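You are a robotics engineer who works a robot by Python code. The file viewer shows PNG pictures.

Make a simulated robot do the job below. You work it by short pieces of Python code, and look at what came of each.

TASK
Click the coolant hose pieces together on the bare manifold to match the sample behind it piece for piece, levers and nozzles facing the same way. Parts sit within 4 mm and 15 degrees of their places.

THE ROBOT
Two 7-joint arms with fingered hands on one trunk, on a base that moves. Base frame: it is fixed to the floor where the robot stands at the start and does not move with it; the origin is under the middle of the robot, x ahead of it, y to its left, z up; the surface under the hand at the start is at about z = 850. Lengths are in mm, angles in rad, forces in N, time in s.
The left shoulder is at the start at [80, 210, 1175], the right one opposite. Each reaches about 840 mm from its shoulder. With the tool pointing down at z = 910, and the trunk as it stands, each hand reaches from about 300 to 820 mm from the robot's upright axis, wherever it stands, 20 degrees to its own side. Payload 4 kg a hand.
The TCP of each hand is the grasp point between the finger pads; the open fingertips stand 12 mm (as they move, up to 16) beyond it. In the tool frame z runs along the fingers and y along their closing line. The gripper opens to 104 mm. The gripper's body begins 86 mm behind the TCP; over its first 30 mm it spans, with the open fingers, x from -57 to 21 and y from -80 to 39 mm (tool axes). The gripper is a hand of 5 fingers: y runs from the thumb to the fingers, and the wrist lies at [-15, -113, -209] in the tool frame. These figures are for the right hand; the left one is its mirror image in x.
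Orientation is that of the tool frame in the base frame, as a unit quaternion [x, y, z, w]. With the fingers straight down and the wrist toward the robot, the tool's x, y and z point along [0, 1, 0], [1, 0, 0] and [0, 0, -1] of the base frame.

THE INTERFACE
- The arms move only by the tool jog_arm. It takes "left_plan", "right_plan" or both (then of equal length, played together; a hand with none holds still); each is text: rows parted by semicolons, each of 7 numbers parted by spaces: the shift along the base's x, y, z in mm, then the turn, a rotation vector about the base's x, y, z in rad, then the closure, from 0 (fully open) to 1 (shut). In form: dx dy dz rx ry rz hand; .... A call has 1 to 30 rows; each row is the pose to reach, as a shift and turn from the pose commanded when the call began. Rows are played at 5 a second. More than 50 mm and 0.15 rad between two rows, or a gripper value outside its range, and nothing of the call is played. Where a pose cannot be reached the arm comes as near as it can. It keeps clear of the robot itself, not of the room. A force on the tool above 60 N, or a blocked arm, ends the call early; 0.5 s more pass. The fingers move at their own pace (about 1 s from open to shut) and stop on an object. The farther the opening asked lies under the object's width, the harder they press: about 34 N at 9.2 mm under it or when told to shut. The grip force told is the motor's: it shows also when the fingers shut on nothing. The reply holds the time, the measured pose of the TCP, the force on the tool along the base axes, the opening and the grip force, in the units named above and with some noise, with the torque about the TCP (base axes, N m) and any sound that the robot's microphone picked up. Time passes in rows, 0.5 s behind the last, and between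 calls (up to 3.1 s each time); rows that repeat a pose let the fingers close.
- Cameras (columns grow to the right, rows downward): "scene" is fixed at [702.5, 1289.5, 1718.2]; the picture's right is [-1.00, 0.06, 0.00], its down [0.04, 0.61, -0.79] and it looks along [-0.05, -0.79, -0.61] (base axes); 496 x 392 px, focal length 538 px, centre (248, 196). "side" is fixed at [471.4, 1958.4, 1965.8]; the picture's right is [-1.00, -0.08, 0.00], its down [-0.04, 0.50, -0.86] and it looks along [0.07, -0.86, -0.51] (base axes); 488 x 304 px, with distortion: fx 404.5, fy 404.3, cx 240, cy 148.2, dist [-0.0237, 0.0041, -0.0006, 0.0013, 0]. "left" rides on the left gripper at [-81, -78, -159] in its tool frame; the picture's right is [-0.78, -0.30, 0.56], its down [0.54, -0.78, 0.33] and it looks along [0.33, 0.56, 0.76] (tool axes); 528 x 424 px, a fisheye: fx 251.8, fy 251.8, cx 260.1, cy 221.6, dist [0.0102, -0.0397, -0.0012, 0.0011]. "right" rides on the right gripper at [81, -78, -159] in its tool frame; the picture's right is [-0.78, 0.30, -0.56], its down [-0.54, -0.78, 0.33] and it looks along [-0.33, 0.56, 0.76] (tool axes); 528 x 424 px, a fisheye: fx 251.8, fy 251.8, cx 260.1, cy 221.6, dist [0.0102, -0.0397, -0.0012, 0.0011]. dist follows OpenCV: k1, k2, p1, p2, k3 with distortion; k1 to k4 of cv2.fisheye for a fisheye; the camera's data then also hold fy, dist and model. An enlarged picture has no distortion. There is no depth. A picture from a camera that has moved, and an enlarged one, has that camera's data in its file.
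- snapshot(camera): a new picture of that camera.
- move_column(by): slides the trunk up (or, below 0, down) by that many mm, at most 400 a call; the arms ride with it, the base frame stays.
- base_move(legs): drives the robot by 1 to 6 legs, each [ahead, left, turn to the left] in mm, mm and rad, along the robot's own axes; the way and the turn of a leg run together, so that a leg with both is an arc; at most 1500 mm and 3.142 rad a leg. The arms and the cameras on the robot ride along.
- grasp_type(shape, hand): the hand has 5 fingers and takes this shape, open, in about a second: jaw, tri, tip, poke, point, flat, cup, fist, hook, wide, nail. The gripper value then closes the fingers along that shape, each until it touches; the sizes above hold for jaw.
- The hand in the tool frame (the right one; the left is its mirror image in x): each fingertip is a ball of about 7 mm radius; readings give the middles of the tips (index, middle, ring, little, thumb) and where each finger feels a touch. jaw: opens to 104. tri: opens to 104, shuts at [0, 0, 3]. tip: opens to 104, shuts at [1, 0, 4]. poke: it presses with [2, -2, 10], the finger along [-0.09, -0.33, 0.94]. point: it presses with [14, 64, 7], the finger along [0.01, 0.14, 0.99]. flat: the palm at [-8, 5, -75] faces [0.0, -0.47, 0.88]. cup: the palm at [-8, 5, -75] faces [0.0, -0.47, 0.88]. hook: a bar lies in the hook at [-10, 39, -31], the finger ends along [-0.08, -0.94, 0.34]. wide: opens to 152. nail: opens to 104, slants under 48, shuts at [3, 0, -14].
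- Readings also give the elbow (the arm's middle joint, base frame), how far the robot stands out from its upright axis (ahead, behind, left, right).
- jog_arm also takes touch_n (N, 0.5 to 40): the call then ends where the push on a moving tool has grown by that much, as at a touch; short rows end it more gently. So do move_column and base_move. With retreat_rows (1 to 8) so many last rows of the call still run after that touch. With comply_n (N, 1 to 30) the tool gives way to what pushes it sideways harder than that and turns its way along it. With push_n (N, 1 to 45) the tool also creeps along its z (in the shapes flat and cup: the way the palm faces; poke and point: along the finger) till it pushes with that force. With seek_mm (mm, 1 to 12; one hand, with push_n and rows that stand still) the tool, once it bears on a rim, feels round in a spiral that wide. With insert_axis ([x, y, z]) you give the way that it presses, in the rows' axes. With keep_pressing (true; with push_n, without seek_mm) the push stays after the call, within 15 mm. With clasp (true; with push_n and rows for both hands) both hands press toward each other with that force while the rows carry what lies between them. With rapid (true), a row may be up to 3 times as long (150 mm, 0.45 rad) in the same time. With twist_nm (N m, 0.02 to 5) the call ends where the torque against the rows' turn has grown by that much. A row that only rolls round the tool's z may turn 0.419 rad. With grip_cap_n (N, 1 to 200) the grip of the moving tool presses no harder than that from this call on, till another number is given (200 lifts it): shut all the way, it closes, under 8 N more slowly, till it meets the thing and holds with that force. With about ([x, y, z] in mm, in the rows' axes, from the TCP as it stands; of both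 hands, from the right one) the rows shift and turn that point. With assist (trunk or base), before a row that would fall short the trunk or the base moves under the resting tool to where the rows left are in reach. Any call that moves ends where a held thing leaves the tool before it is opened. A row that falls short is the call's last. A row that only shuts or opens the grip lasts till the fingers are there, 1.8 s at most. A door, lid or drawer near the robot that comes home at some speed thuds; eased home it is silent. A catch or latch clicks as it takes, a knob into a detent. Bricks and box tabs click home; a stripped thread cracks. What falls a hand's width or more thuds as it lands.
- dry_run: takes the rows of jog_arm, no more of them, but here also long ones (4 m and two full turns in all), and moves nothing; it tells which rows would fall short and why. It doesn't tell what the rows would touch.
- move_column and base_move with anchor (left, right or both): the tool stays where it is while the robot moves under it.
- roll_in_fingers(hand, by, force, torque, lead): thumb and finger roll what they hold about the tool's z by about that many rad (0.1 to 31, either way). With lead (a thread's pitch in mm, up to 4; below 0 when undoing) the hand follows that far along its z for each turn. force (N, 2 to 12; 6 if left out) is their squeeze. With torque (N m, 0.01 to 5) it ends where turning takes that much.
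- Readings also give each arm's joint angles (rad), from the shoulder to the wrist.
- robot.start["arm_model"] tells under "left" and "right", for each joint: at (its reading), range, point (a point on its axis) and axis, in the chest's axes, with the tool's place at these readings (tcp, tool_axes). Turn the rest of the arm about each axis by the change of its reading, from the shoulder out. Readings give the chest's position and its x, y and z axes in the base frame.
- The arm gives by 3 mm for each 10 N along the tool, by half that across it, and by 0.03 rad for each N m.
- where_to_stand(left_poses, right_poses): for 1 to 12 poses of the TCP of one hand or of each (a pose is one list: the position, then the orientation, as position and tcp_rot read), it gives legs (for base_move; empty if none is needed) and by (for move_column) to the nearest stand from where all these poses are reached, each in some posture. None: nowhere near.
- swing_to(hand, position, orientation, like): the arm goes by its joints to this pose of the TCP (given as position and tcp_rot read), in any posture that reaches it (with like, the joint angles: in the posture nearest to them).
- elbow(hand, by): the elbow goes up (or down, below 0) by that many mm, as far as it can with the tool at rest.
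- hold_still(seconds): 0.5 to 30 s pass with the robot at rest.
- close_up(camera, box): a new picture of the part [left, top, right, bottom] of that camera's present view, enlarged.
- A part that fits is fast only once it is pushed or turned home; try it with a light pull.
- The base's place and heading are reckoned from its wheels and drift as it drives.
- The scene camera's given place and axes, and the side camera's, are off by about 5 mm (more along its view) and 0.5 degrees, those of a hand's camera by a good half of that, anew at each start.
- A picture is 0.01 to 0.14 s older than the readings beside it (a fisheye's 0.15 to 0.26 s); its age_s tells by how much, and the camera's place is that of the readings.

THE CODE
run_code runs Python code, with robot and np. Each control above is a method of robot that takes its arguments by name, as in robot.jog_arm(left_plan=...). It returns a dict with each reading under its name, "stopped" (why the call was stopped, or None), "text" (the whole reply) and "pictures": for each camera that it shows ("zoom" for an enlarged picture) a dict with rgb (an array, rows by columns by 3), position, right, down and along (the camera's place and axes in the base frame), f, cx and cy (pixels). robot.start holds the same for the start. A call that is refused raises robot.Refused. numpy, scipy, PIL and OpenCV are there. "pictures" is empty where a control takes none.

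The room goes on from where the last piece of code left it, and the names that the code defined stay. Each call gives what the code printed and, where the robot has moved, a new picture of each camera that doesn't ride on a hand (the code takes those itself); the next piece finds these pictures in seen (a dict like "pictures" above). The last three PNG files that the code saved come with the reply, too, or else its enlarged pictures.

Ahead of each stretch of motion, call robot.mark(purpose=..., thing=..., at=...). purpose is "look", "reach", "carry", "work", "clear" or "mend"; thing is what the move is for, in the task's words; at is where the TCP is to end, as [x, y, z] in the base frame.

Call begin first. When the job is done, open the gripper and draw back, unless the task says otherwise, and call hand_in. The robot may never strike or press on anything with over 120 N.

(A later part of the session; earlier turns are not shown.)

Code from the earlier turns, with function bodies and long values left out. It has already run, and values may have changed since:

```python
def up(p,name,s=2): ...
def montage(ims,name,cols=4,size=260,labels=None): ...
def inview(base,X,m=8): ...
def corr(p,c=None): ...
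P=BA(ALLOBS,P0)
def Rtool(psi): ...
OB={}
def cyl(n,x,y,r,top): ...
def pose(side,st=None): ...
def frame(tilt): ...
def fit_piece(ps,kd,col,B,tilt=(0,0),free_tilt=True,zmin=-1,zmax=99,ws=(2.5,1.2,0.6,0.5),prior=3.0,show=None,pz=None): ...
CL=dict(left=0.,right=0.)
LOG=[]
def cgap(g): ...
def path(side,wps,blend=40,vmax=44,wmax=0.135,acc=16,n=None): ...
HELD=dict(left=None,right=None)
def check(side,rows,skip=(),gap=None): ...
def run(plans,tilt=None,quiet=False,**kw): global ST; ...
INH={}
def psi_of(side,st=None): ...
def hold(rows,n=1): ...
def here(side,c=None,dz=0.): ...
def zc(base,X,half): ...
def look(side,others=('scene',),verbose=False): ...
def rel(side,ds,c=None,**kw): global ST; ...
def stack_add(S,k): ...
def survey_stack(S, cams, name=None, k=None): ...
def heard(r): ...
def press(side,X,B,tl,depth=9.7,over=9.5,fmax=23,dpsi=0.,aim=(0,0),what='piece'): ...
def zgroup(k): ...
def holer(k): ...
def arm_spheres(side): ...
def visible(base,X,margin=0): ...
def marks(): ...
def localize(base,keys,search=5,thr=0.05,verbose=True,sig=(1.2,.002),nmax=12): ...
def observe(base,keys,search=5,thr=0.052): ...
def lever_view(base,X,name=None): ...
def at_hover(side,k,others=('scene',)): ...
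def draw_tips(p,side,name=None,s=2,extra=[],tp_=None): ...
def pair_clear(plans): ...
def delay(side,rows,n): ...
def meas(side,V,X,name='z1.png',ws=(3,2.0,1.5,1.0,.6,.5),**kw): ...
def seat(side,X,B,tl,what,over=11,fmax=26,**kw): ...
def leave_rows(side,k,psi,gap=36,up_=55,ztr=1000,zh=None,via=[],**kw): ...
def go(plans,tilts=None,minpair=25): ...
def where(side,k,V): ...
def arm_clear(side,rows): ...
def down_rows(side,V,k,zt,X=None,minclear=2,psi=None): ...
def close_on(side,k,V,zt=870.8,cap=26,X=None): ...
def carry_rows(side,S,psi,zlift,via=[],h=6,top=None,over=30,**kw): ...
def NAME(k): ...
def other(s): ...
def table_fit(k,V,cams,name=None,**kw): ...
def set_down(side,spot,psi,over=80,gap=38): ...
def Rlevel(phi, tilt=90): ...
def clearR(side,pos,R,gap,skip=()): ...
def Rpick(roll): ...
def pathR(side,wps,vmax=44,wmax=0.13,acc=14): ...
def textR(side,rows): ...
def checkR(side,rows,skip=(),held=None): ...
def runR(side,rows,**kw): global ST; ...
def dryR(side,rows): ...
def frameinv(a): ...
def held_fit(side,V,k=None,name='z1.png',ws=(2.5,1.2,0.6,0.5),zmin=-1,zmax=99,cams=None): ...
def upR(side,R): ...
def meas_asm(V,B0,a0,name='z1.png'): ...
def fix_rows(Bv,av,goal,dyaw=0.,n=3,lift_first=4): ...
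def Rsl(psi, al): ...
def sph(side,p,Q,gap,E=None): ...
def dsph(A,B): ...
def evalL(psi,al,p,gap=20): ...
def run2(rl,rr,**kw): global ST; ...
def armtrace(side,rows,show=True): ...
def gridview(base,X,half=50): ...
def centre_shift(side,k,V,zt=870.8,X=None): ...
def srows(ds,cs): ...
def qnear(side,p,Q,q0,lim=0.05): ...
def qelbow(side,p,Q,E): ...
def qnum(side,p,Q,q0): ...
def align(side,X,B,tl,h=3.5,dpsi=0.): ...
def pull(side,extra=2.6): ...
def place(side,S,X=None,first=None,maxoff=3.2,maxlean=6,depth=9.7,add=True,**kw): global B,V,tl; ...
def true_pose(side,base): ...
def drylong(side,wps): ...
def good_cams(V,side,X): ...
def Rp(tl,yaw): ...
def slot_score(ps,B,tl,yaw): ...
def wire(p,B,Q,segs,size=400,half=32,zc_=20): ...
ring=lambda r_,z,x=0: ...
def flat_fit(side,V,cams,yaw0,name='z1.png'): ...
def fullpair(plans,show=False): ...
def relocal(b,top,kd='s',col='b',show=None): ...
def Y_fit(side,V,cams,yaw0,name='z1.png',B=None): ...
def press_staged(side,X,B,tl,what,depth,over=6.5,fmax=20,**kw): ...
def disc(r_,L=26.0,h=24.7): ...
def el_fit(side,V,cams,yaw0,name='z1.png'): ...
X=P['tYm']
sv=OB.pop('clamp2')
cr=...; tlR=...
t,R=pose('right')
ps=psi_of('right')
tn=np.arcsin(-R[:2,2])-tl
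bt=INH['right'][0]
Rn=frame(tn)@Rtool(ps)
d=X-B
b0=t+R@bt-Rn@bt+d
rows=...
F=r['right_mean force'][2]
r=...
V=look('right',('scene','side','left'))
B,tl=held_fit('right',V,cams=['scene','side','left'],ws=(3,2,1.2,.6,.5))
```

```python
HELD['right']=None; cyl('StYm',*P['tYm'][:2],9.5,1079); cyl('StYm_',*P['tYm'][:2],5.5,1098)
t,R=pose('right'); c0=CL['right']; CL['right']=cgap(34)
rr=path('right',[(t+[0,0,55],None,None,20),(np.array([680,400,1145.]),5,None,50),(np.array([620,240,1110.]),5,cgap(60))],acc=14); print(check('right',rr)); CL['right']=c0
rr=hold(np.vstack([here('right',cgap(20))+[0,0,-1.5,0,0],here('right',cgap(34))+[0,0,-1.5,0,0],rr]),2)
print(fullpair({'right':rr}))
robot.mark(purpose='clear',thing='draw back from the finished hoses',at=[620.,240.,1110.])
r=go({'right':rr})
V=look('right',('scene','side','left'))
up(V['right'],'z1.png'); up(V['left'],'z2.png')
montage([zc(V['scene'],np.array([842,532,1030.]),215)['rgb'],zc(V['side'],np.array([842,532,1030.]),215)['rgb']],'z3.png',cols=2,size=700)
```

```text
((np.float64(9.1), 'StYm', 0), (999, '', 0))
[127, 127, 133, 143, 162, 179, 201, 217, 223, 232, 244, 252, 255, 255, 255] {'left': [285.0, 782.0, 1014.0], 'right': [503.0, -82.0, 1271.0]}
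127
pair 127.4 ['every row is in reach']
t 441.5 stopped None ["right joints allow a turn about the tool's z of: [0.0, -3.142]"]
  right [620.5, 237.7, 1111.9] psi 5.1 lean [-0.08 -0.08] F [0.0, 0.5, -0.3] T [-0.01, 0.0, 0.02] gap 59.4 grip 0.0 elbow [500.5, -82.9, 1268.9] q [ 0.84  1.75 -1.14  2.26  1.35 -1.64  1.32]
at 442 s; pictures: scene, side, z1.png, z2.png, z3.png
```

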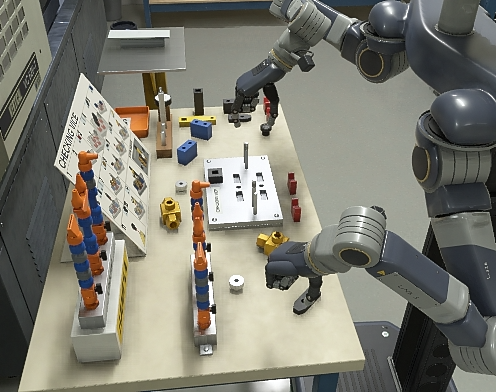

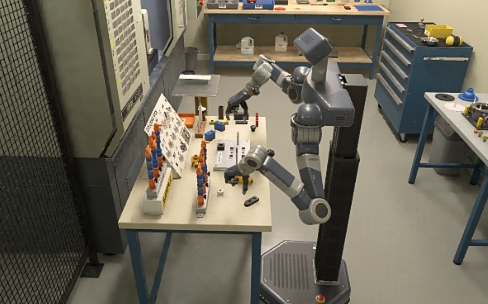

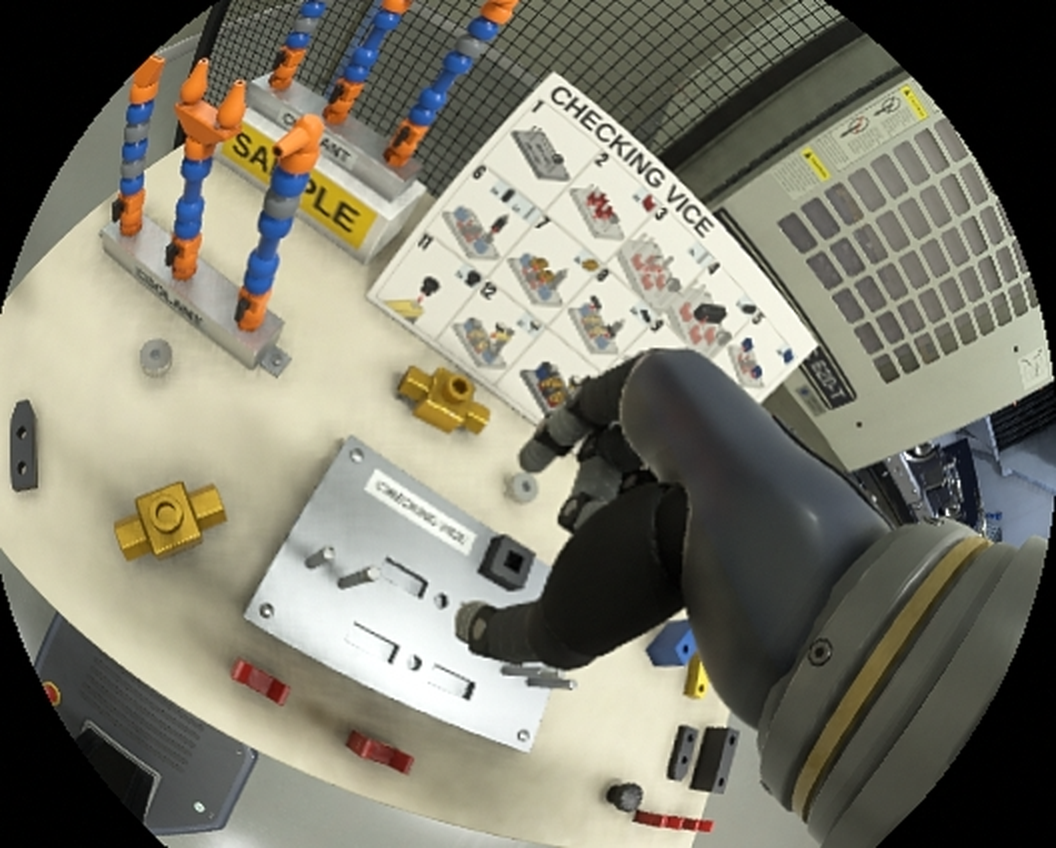

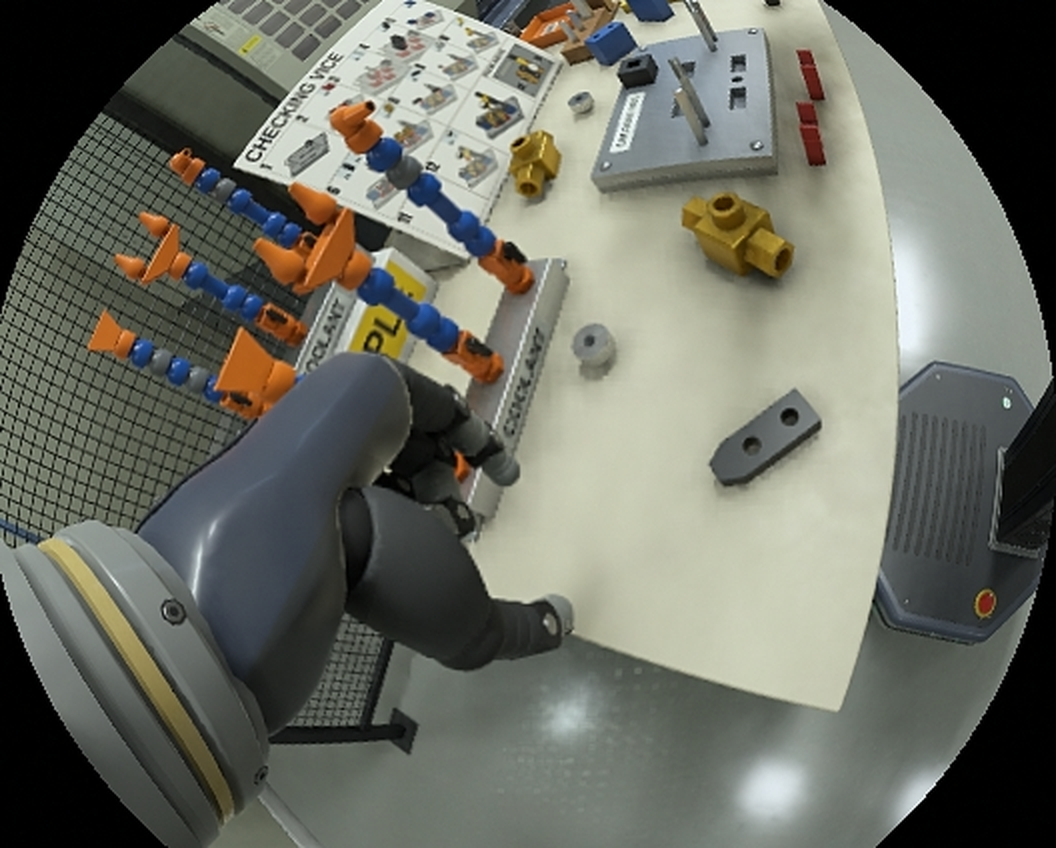

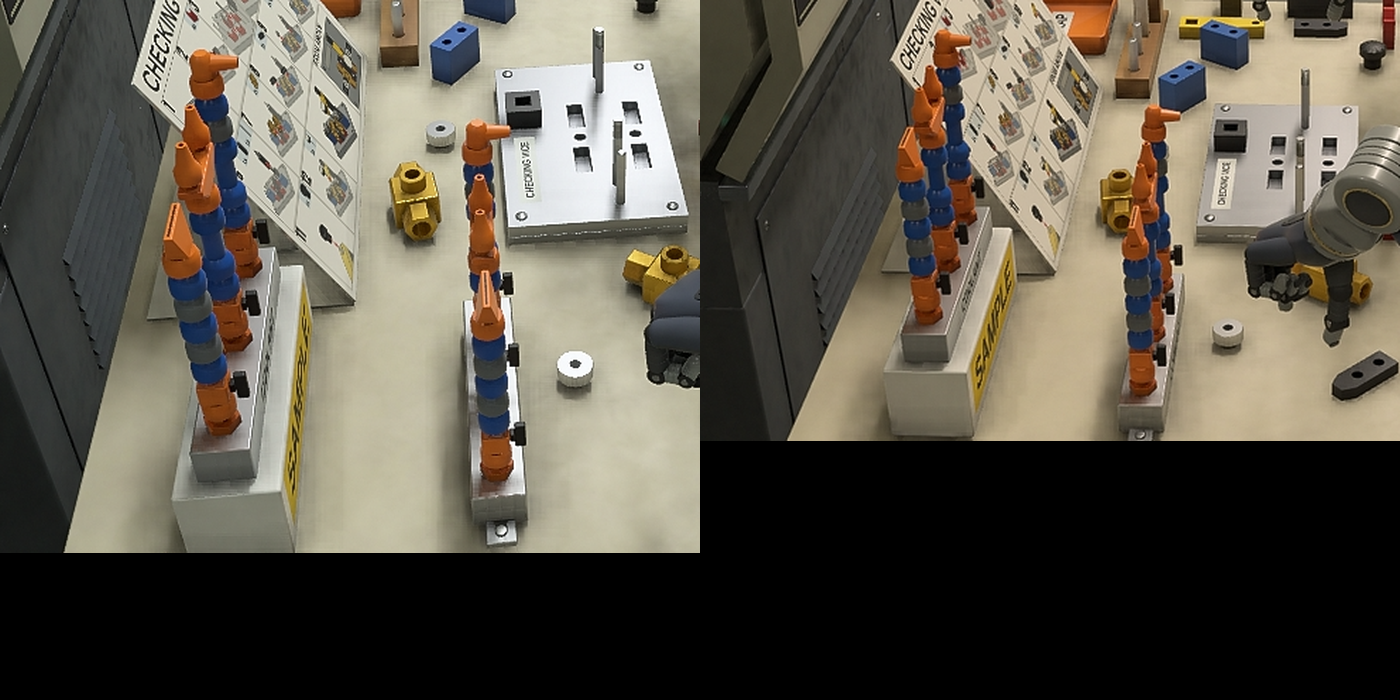

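```python
print([(l['t'],heard(l)) for l in LOG if l['t']>200 and heard(l)])
off=np.array([946.2,452.0,1148.36])-np.r_[P['m1'][:2],1068.4]; print('sample offset',off)
sh=[]
for nm,kd,B0,zm in (('flat','k',P['tA6']-[0,0,9.7],11),('Y','k',P['tB4']-[0,0,9.7],11),('noz L','r',P['tYp']-[0,0,6.8],99),('noz R','r',P['tYm']-[0,0,6.8],99),('angled','e',P['tC6']-[0,0,9.7],99)):
    res=[]
    for o in (np.zeros(3),off):
        Bq=B0+o; cs=[c for c in V if inview(corr(V[c]),Bq+[0,0,10],14) and visible(corr(V[c]),Bq+[0,0,10])]
        ps=[zc(V[c],Bq+[0,0,14],36) for c in cs]; s_=[]
        Bn,tn,q=fit_piece(ps,kd,'o',Bq,ws=(2.5,1.2,.6,.5),zmax=zm,free_tilt=kd!='k',show=s_); res.append((Bn-o,tn,q))
    print(nm,'build-nominal',res[0][0]-B0,'lean',np.degrees(res[0][1]),'| sample-nominal',res[1][0]-B0,'lean',np.degrees(res[1][1]),[a for a,b in res[0][2]],[a for a,b in res[1][2]])
s0=robot.start['pictures']['scene']['rgb']; s1=V['scene']['rgb']
montage([s0[60:392,0:400],s1[60:392,0:400]],'z1.png',cols=2,size=760)
ims=[lever_view(V['left'] if S!='A' else V['right'],np.r_[P[m][:2],936.5]) for S,m in (('A','m3'),('B','m2'),('C','m1'))]
ims+=[lever_view(V['scene'],np.r_[P[m][:2],936.5]) for m in ('m3','m2','m1')]
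montage(ims,'z2.png',cols=3,size=420)
montage([zc(V['right'],np.r_[P['m2'][:2],1010],135)['rgb'],zc(V['left'],np.r_[P['m2'][:2]+off[:2],1090],135)['rgb']],'z3.png',cols=2,size=640)
```

```text
[(212.4, 'heard: snap'), (242.9, 'heard: snap'), (251.3, 'heard: snap'), (269.0, 'heard: snap'), (285.2, 'heard: snap'), (294.6, 'heard: snap'), (318.6, 'heard: snap'), (327.4, 'heard: snap'), (343.3, 'heard: snap'), (351.5, 'heard: snap'), (369.2, 'heard: snap'), (378.0, 'heard: snap'), (402.3, 'heard: snap'), (421.5, 'heard: snap'), (436.2, 'heard: snap')]
sample offset [199.88  10.1   79.96]
flat build-nominal [-0.02  0.09  0.02] lean [0. 0.] | sample-nominal [-0.36  0.09  0.12] lean [2.24 0.  ] [80, 71, 24] [68, 63, 52]
Y build-nominal [-0.23  0.08  0.32] lean [0.01 0.01] | sample-nominal [-0.23  0.38  0.34] lean [0.01 0.  ] [68, 52, 44, 53] [61, 64, 44]
noz L build-nominal [-0.09  0.27  0.14] lean [ 0.76 -5.44] | sample-nominal [-0.25 -0.01 -0.35] lean [ 0.13 -0.21] [73, 113, 117, 126] [142, 131, 89]
noz R build-nominal [-0.09  0.04 -0.05] lean [-0.82 -0.07] | sample-nominal [-0.02 -0.01 -0.27] lean [0.46 0.  ] [124, 137, 116, 138] [124, 124, 100]
angled build-nominal [0.1  0.03 0.32] lean [-2.56 -0.47] | sample-nominal [-0.16  0.5   0.38] lean [-0.01  0.42] [59, 92, 90, 64] [100, 85, 52]
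at 442 s; pictures: z1.png, z2.png, z3.png
```

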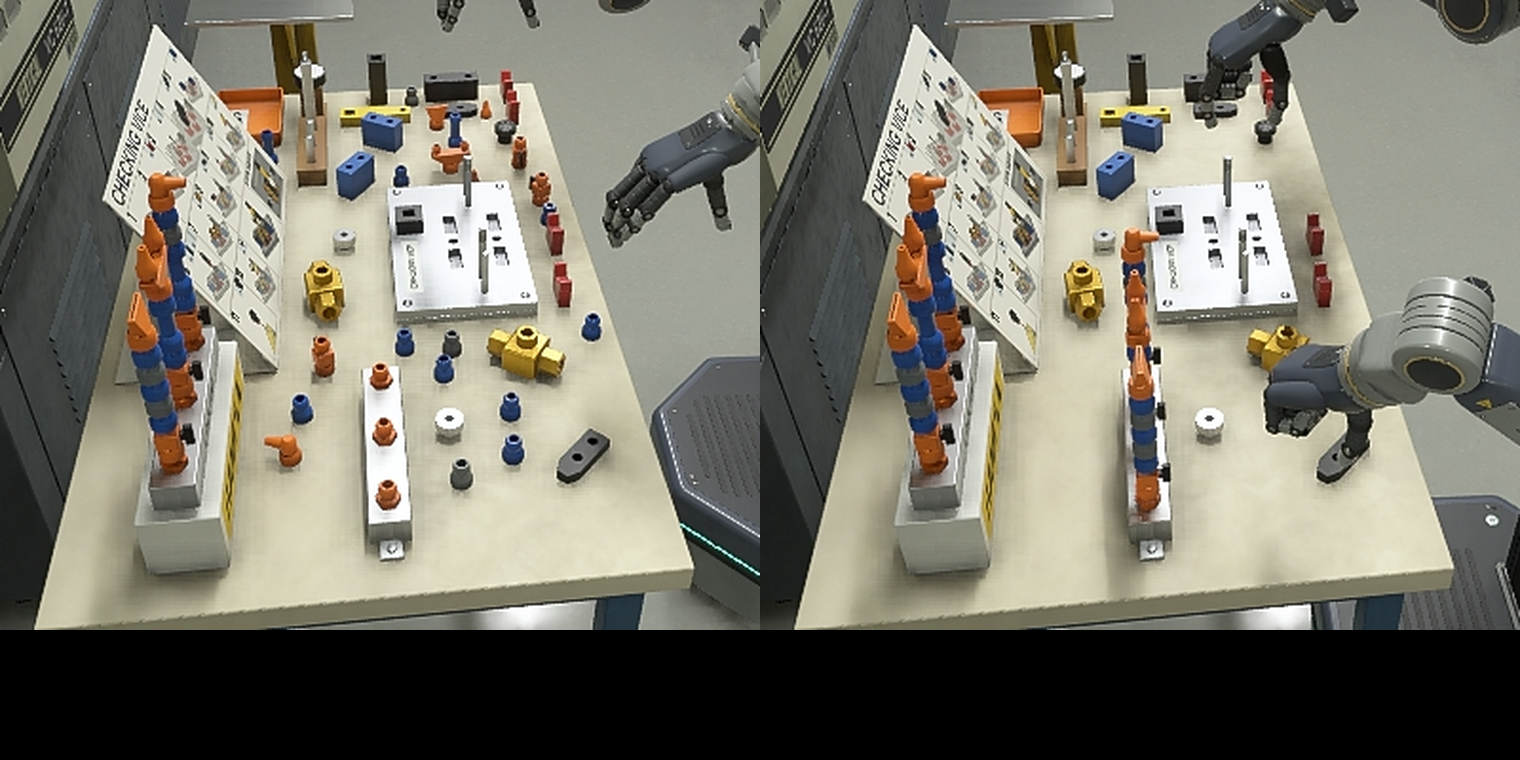

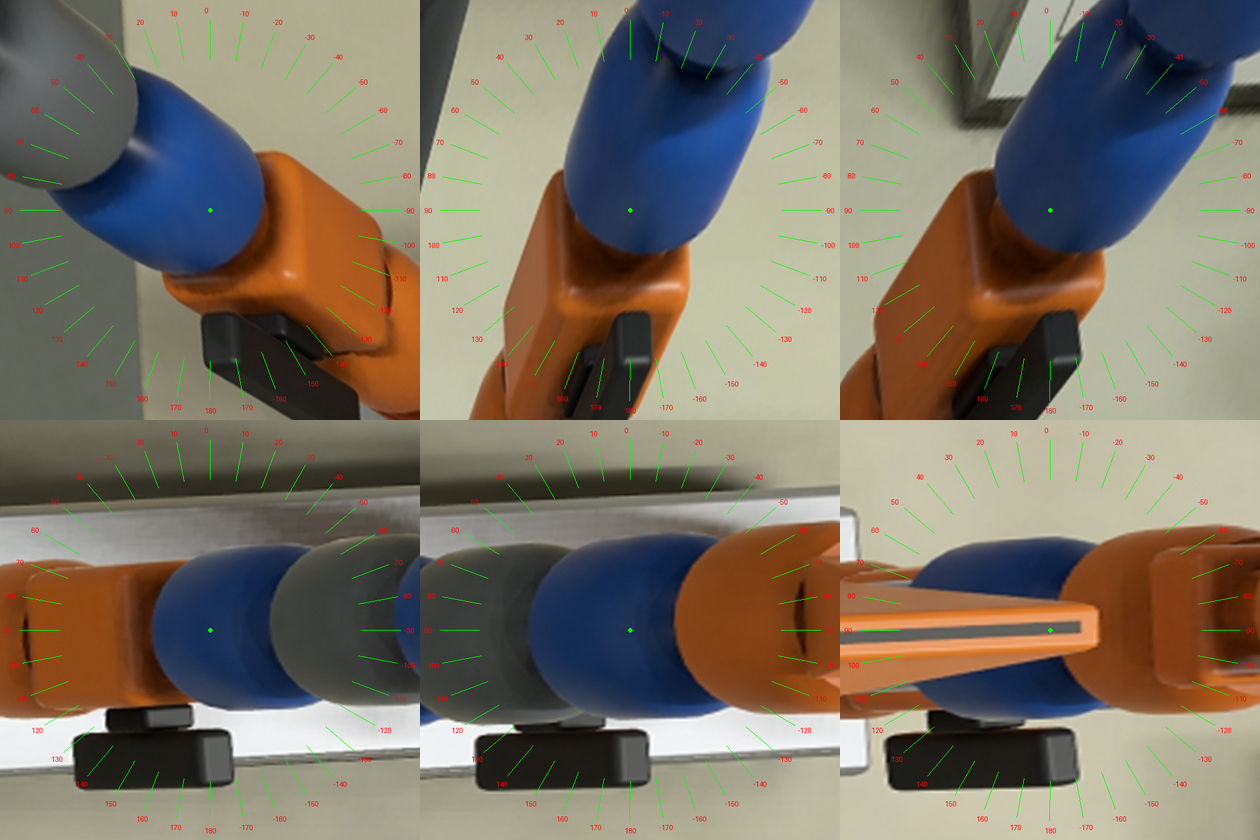

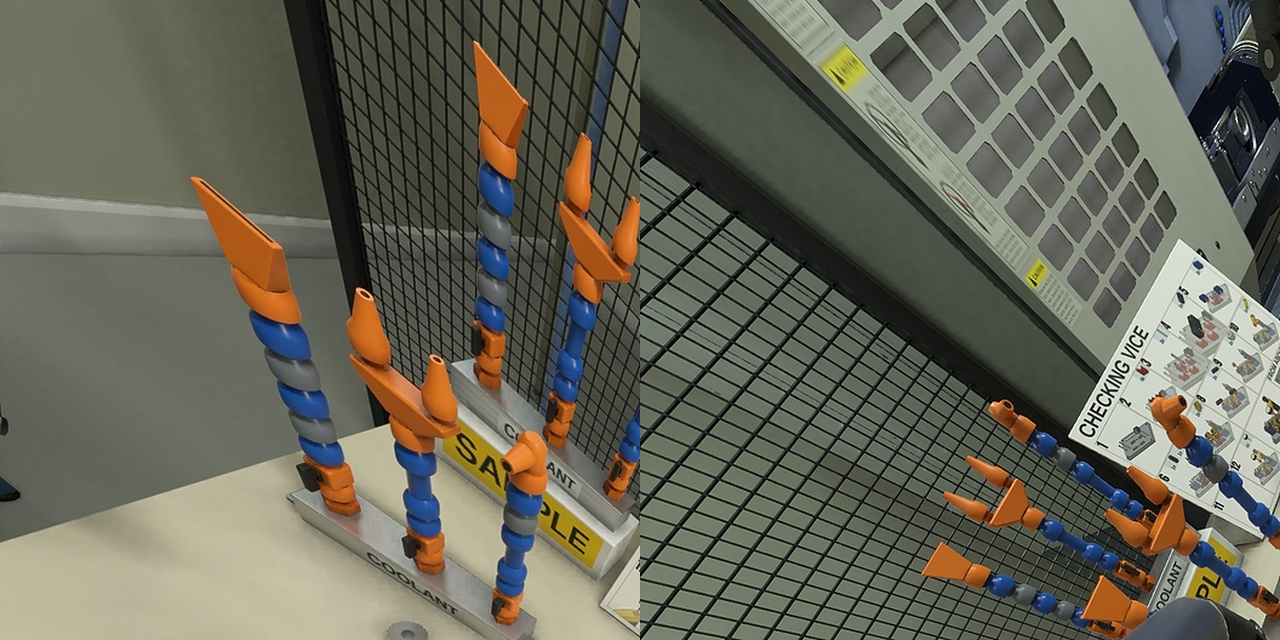

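Request:
hand_in()

```text
Handed in.
```

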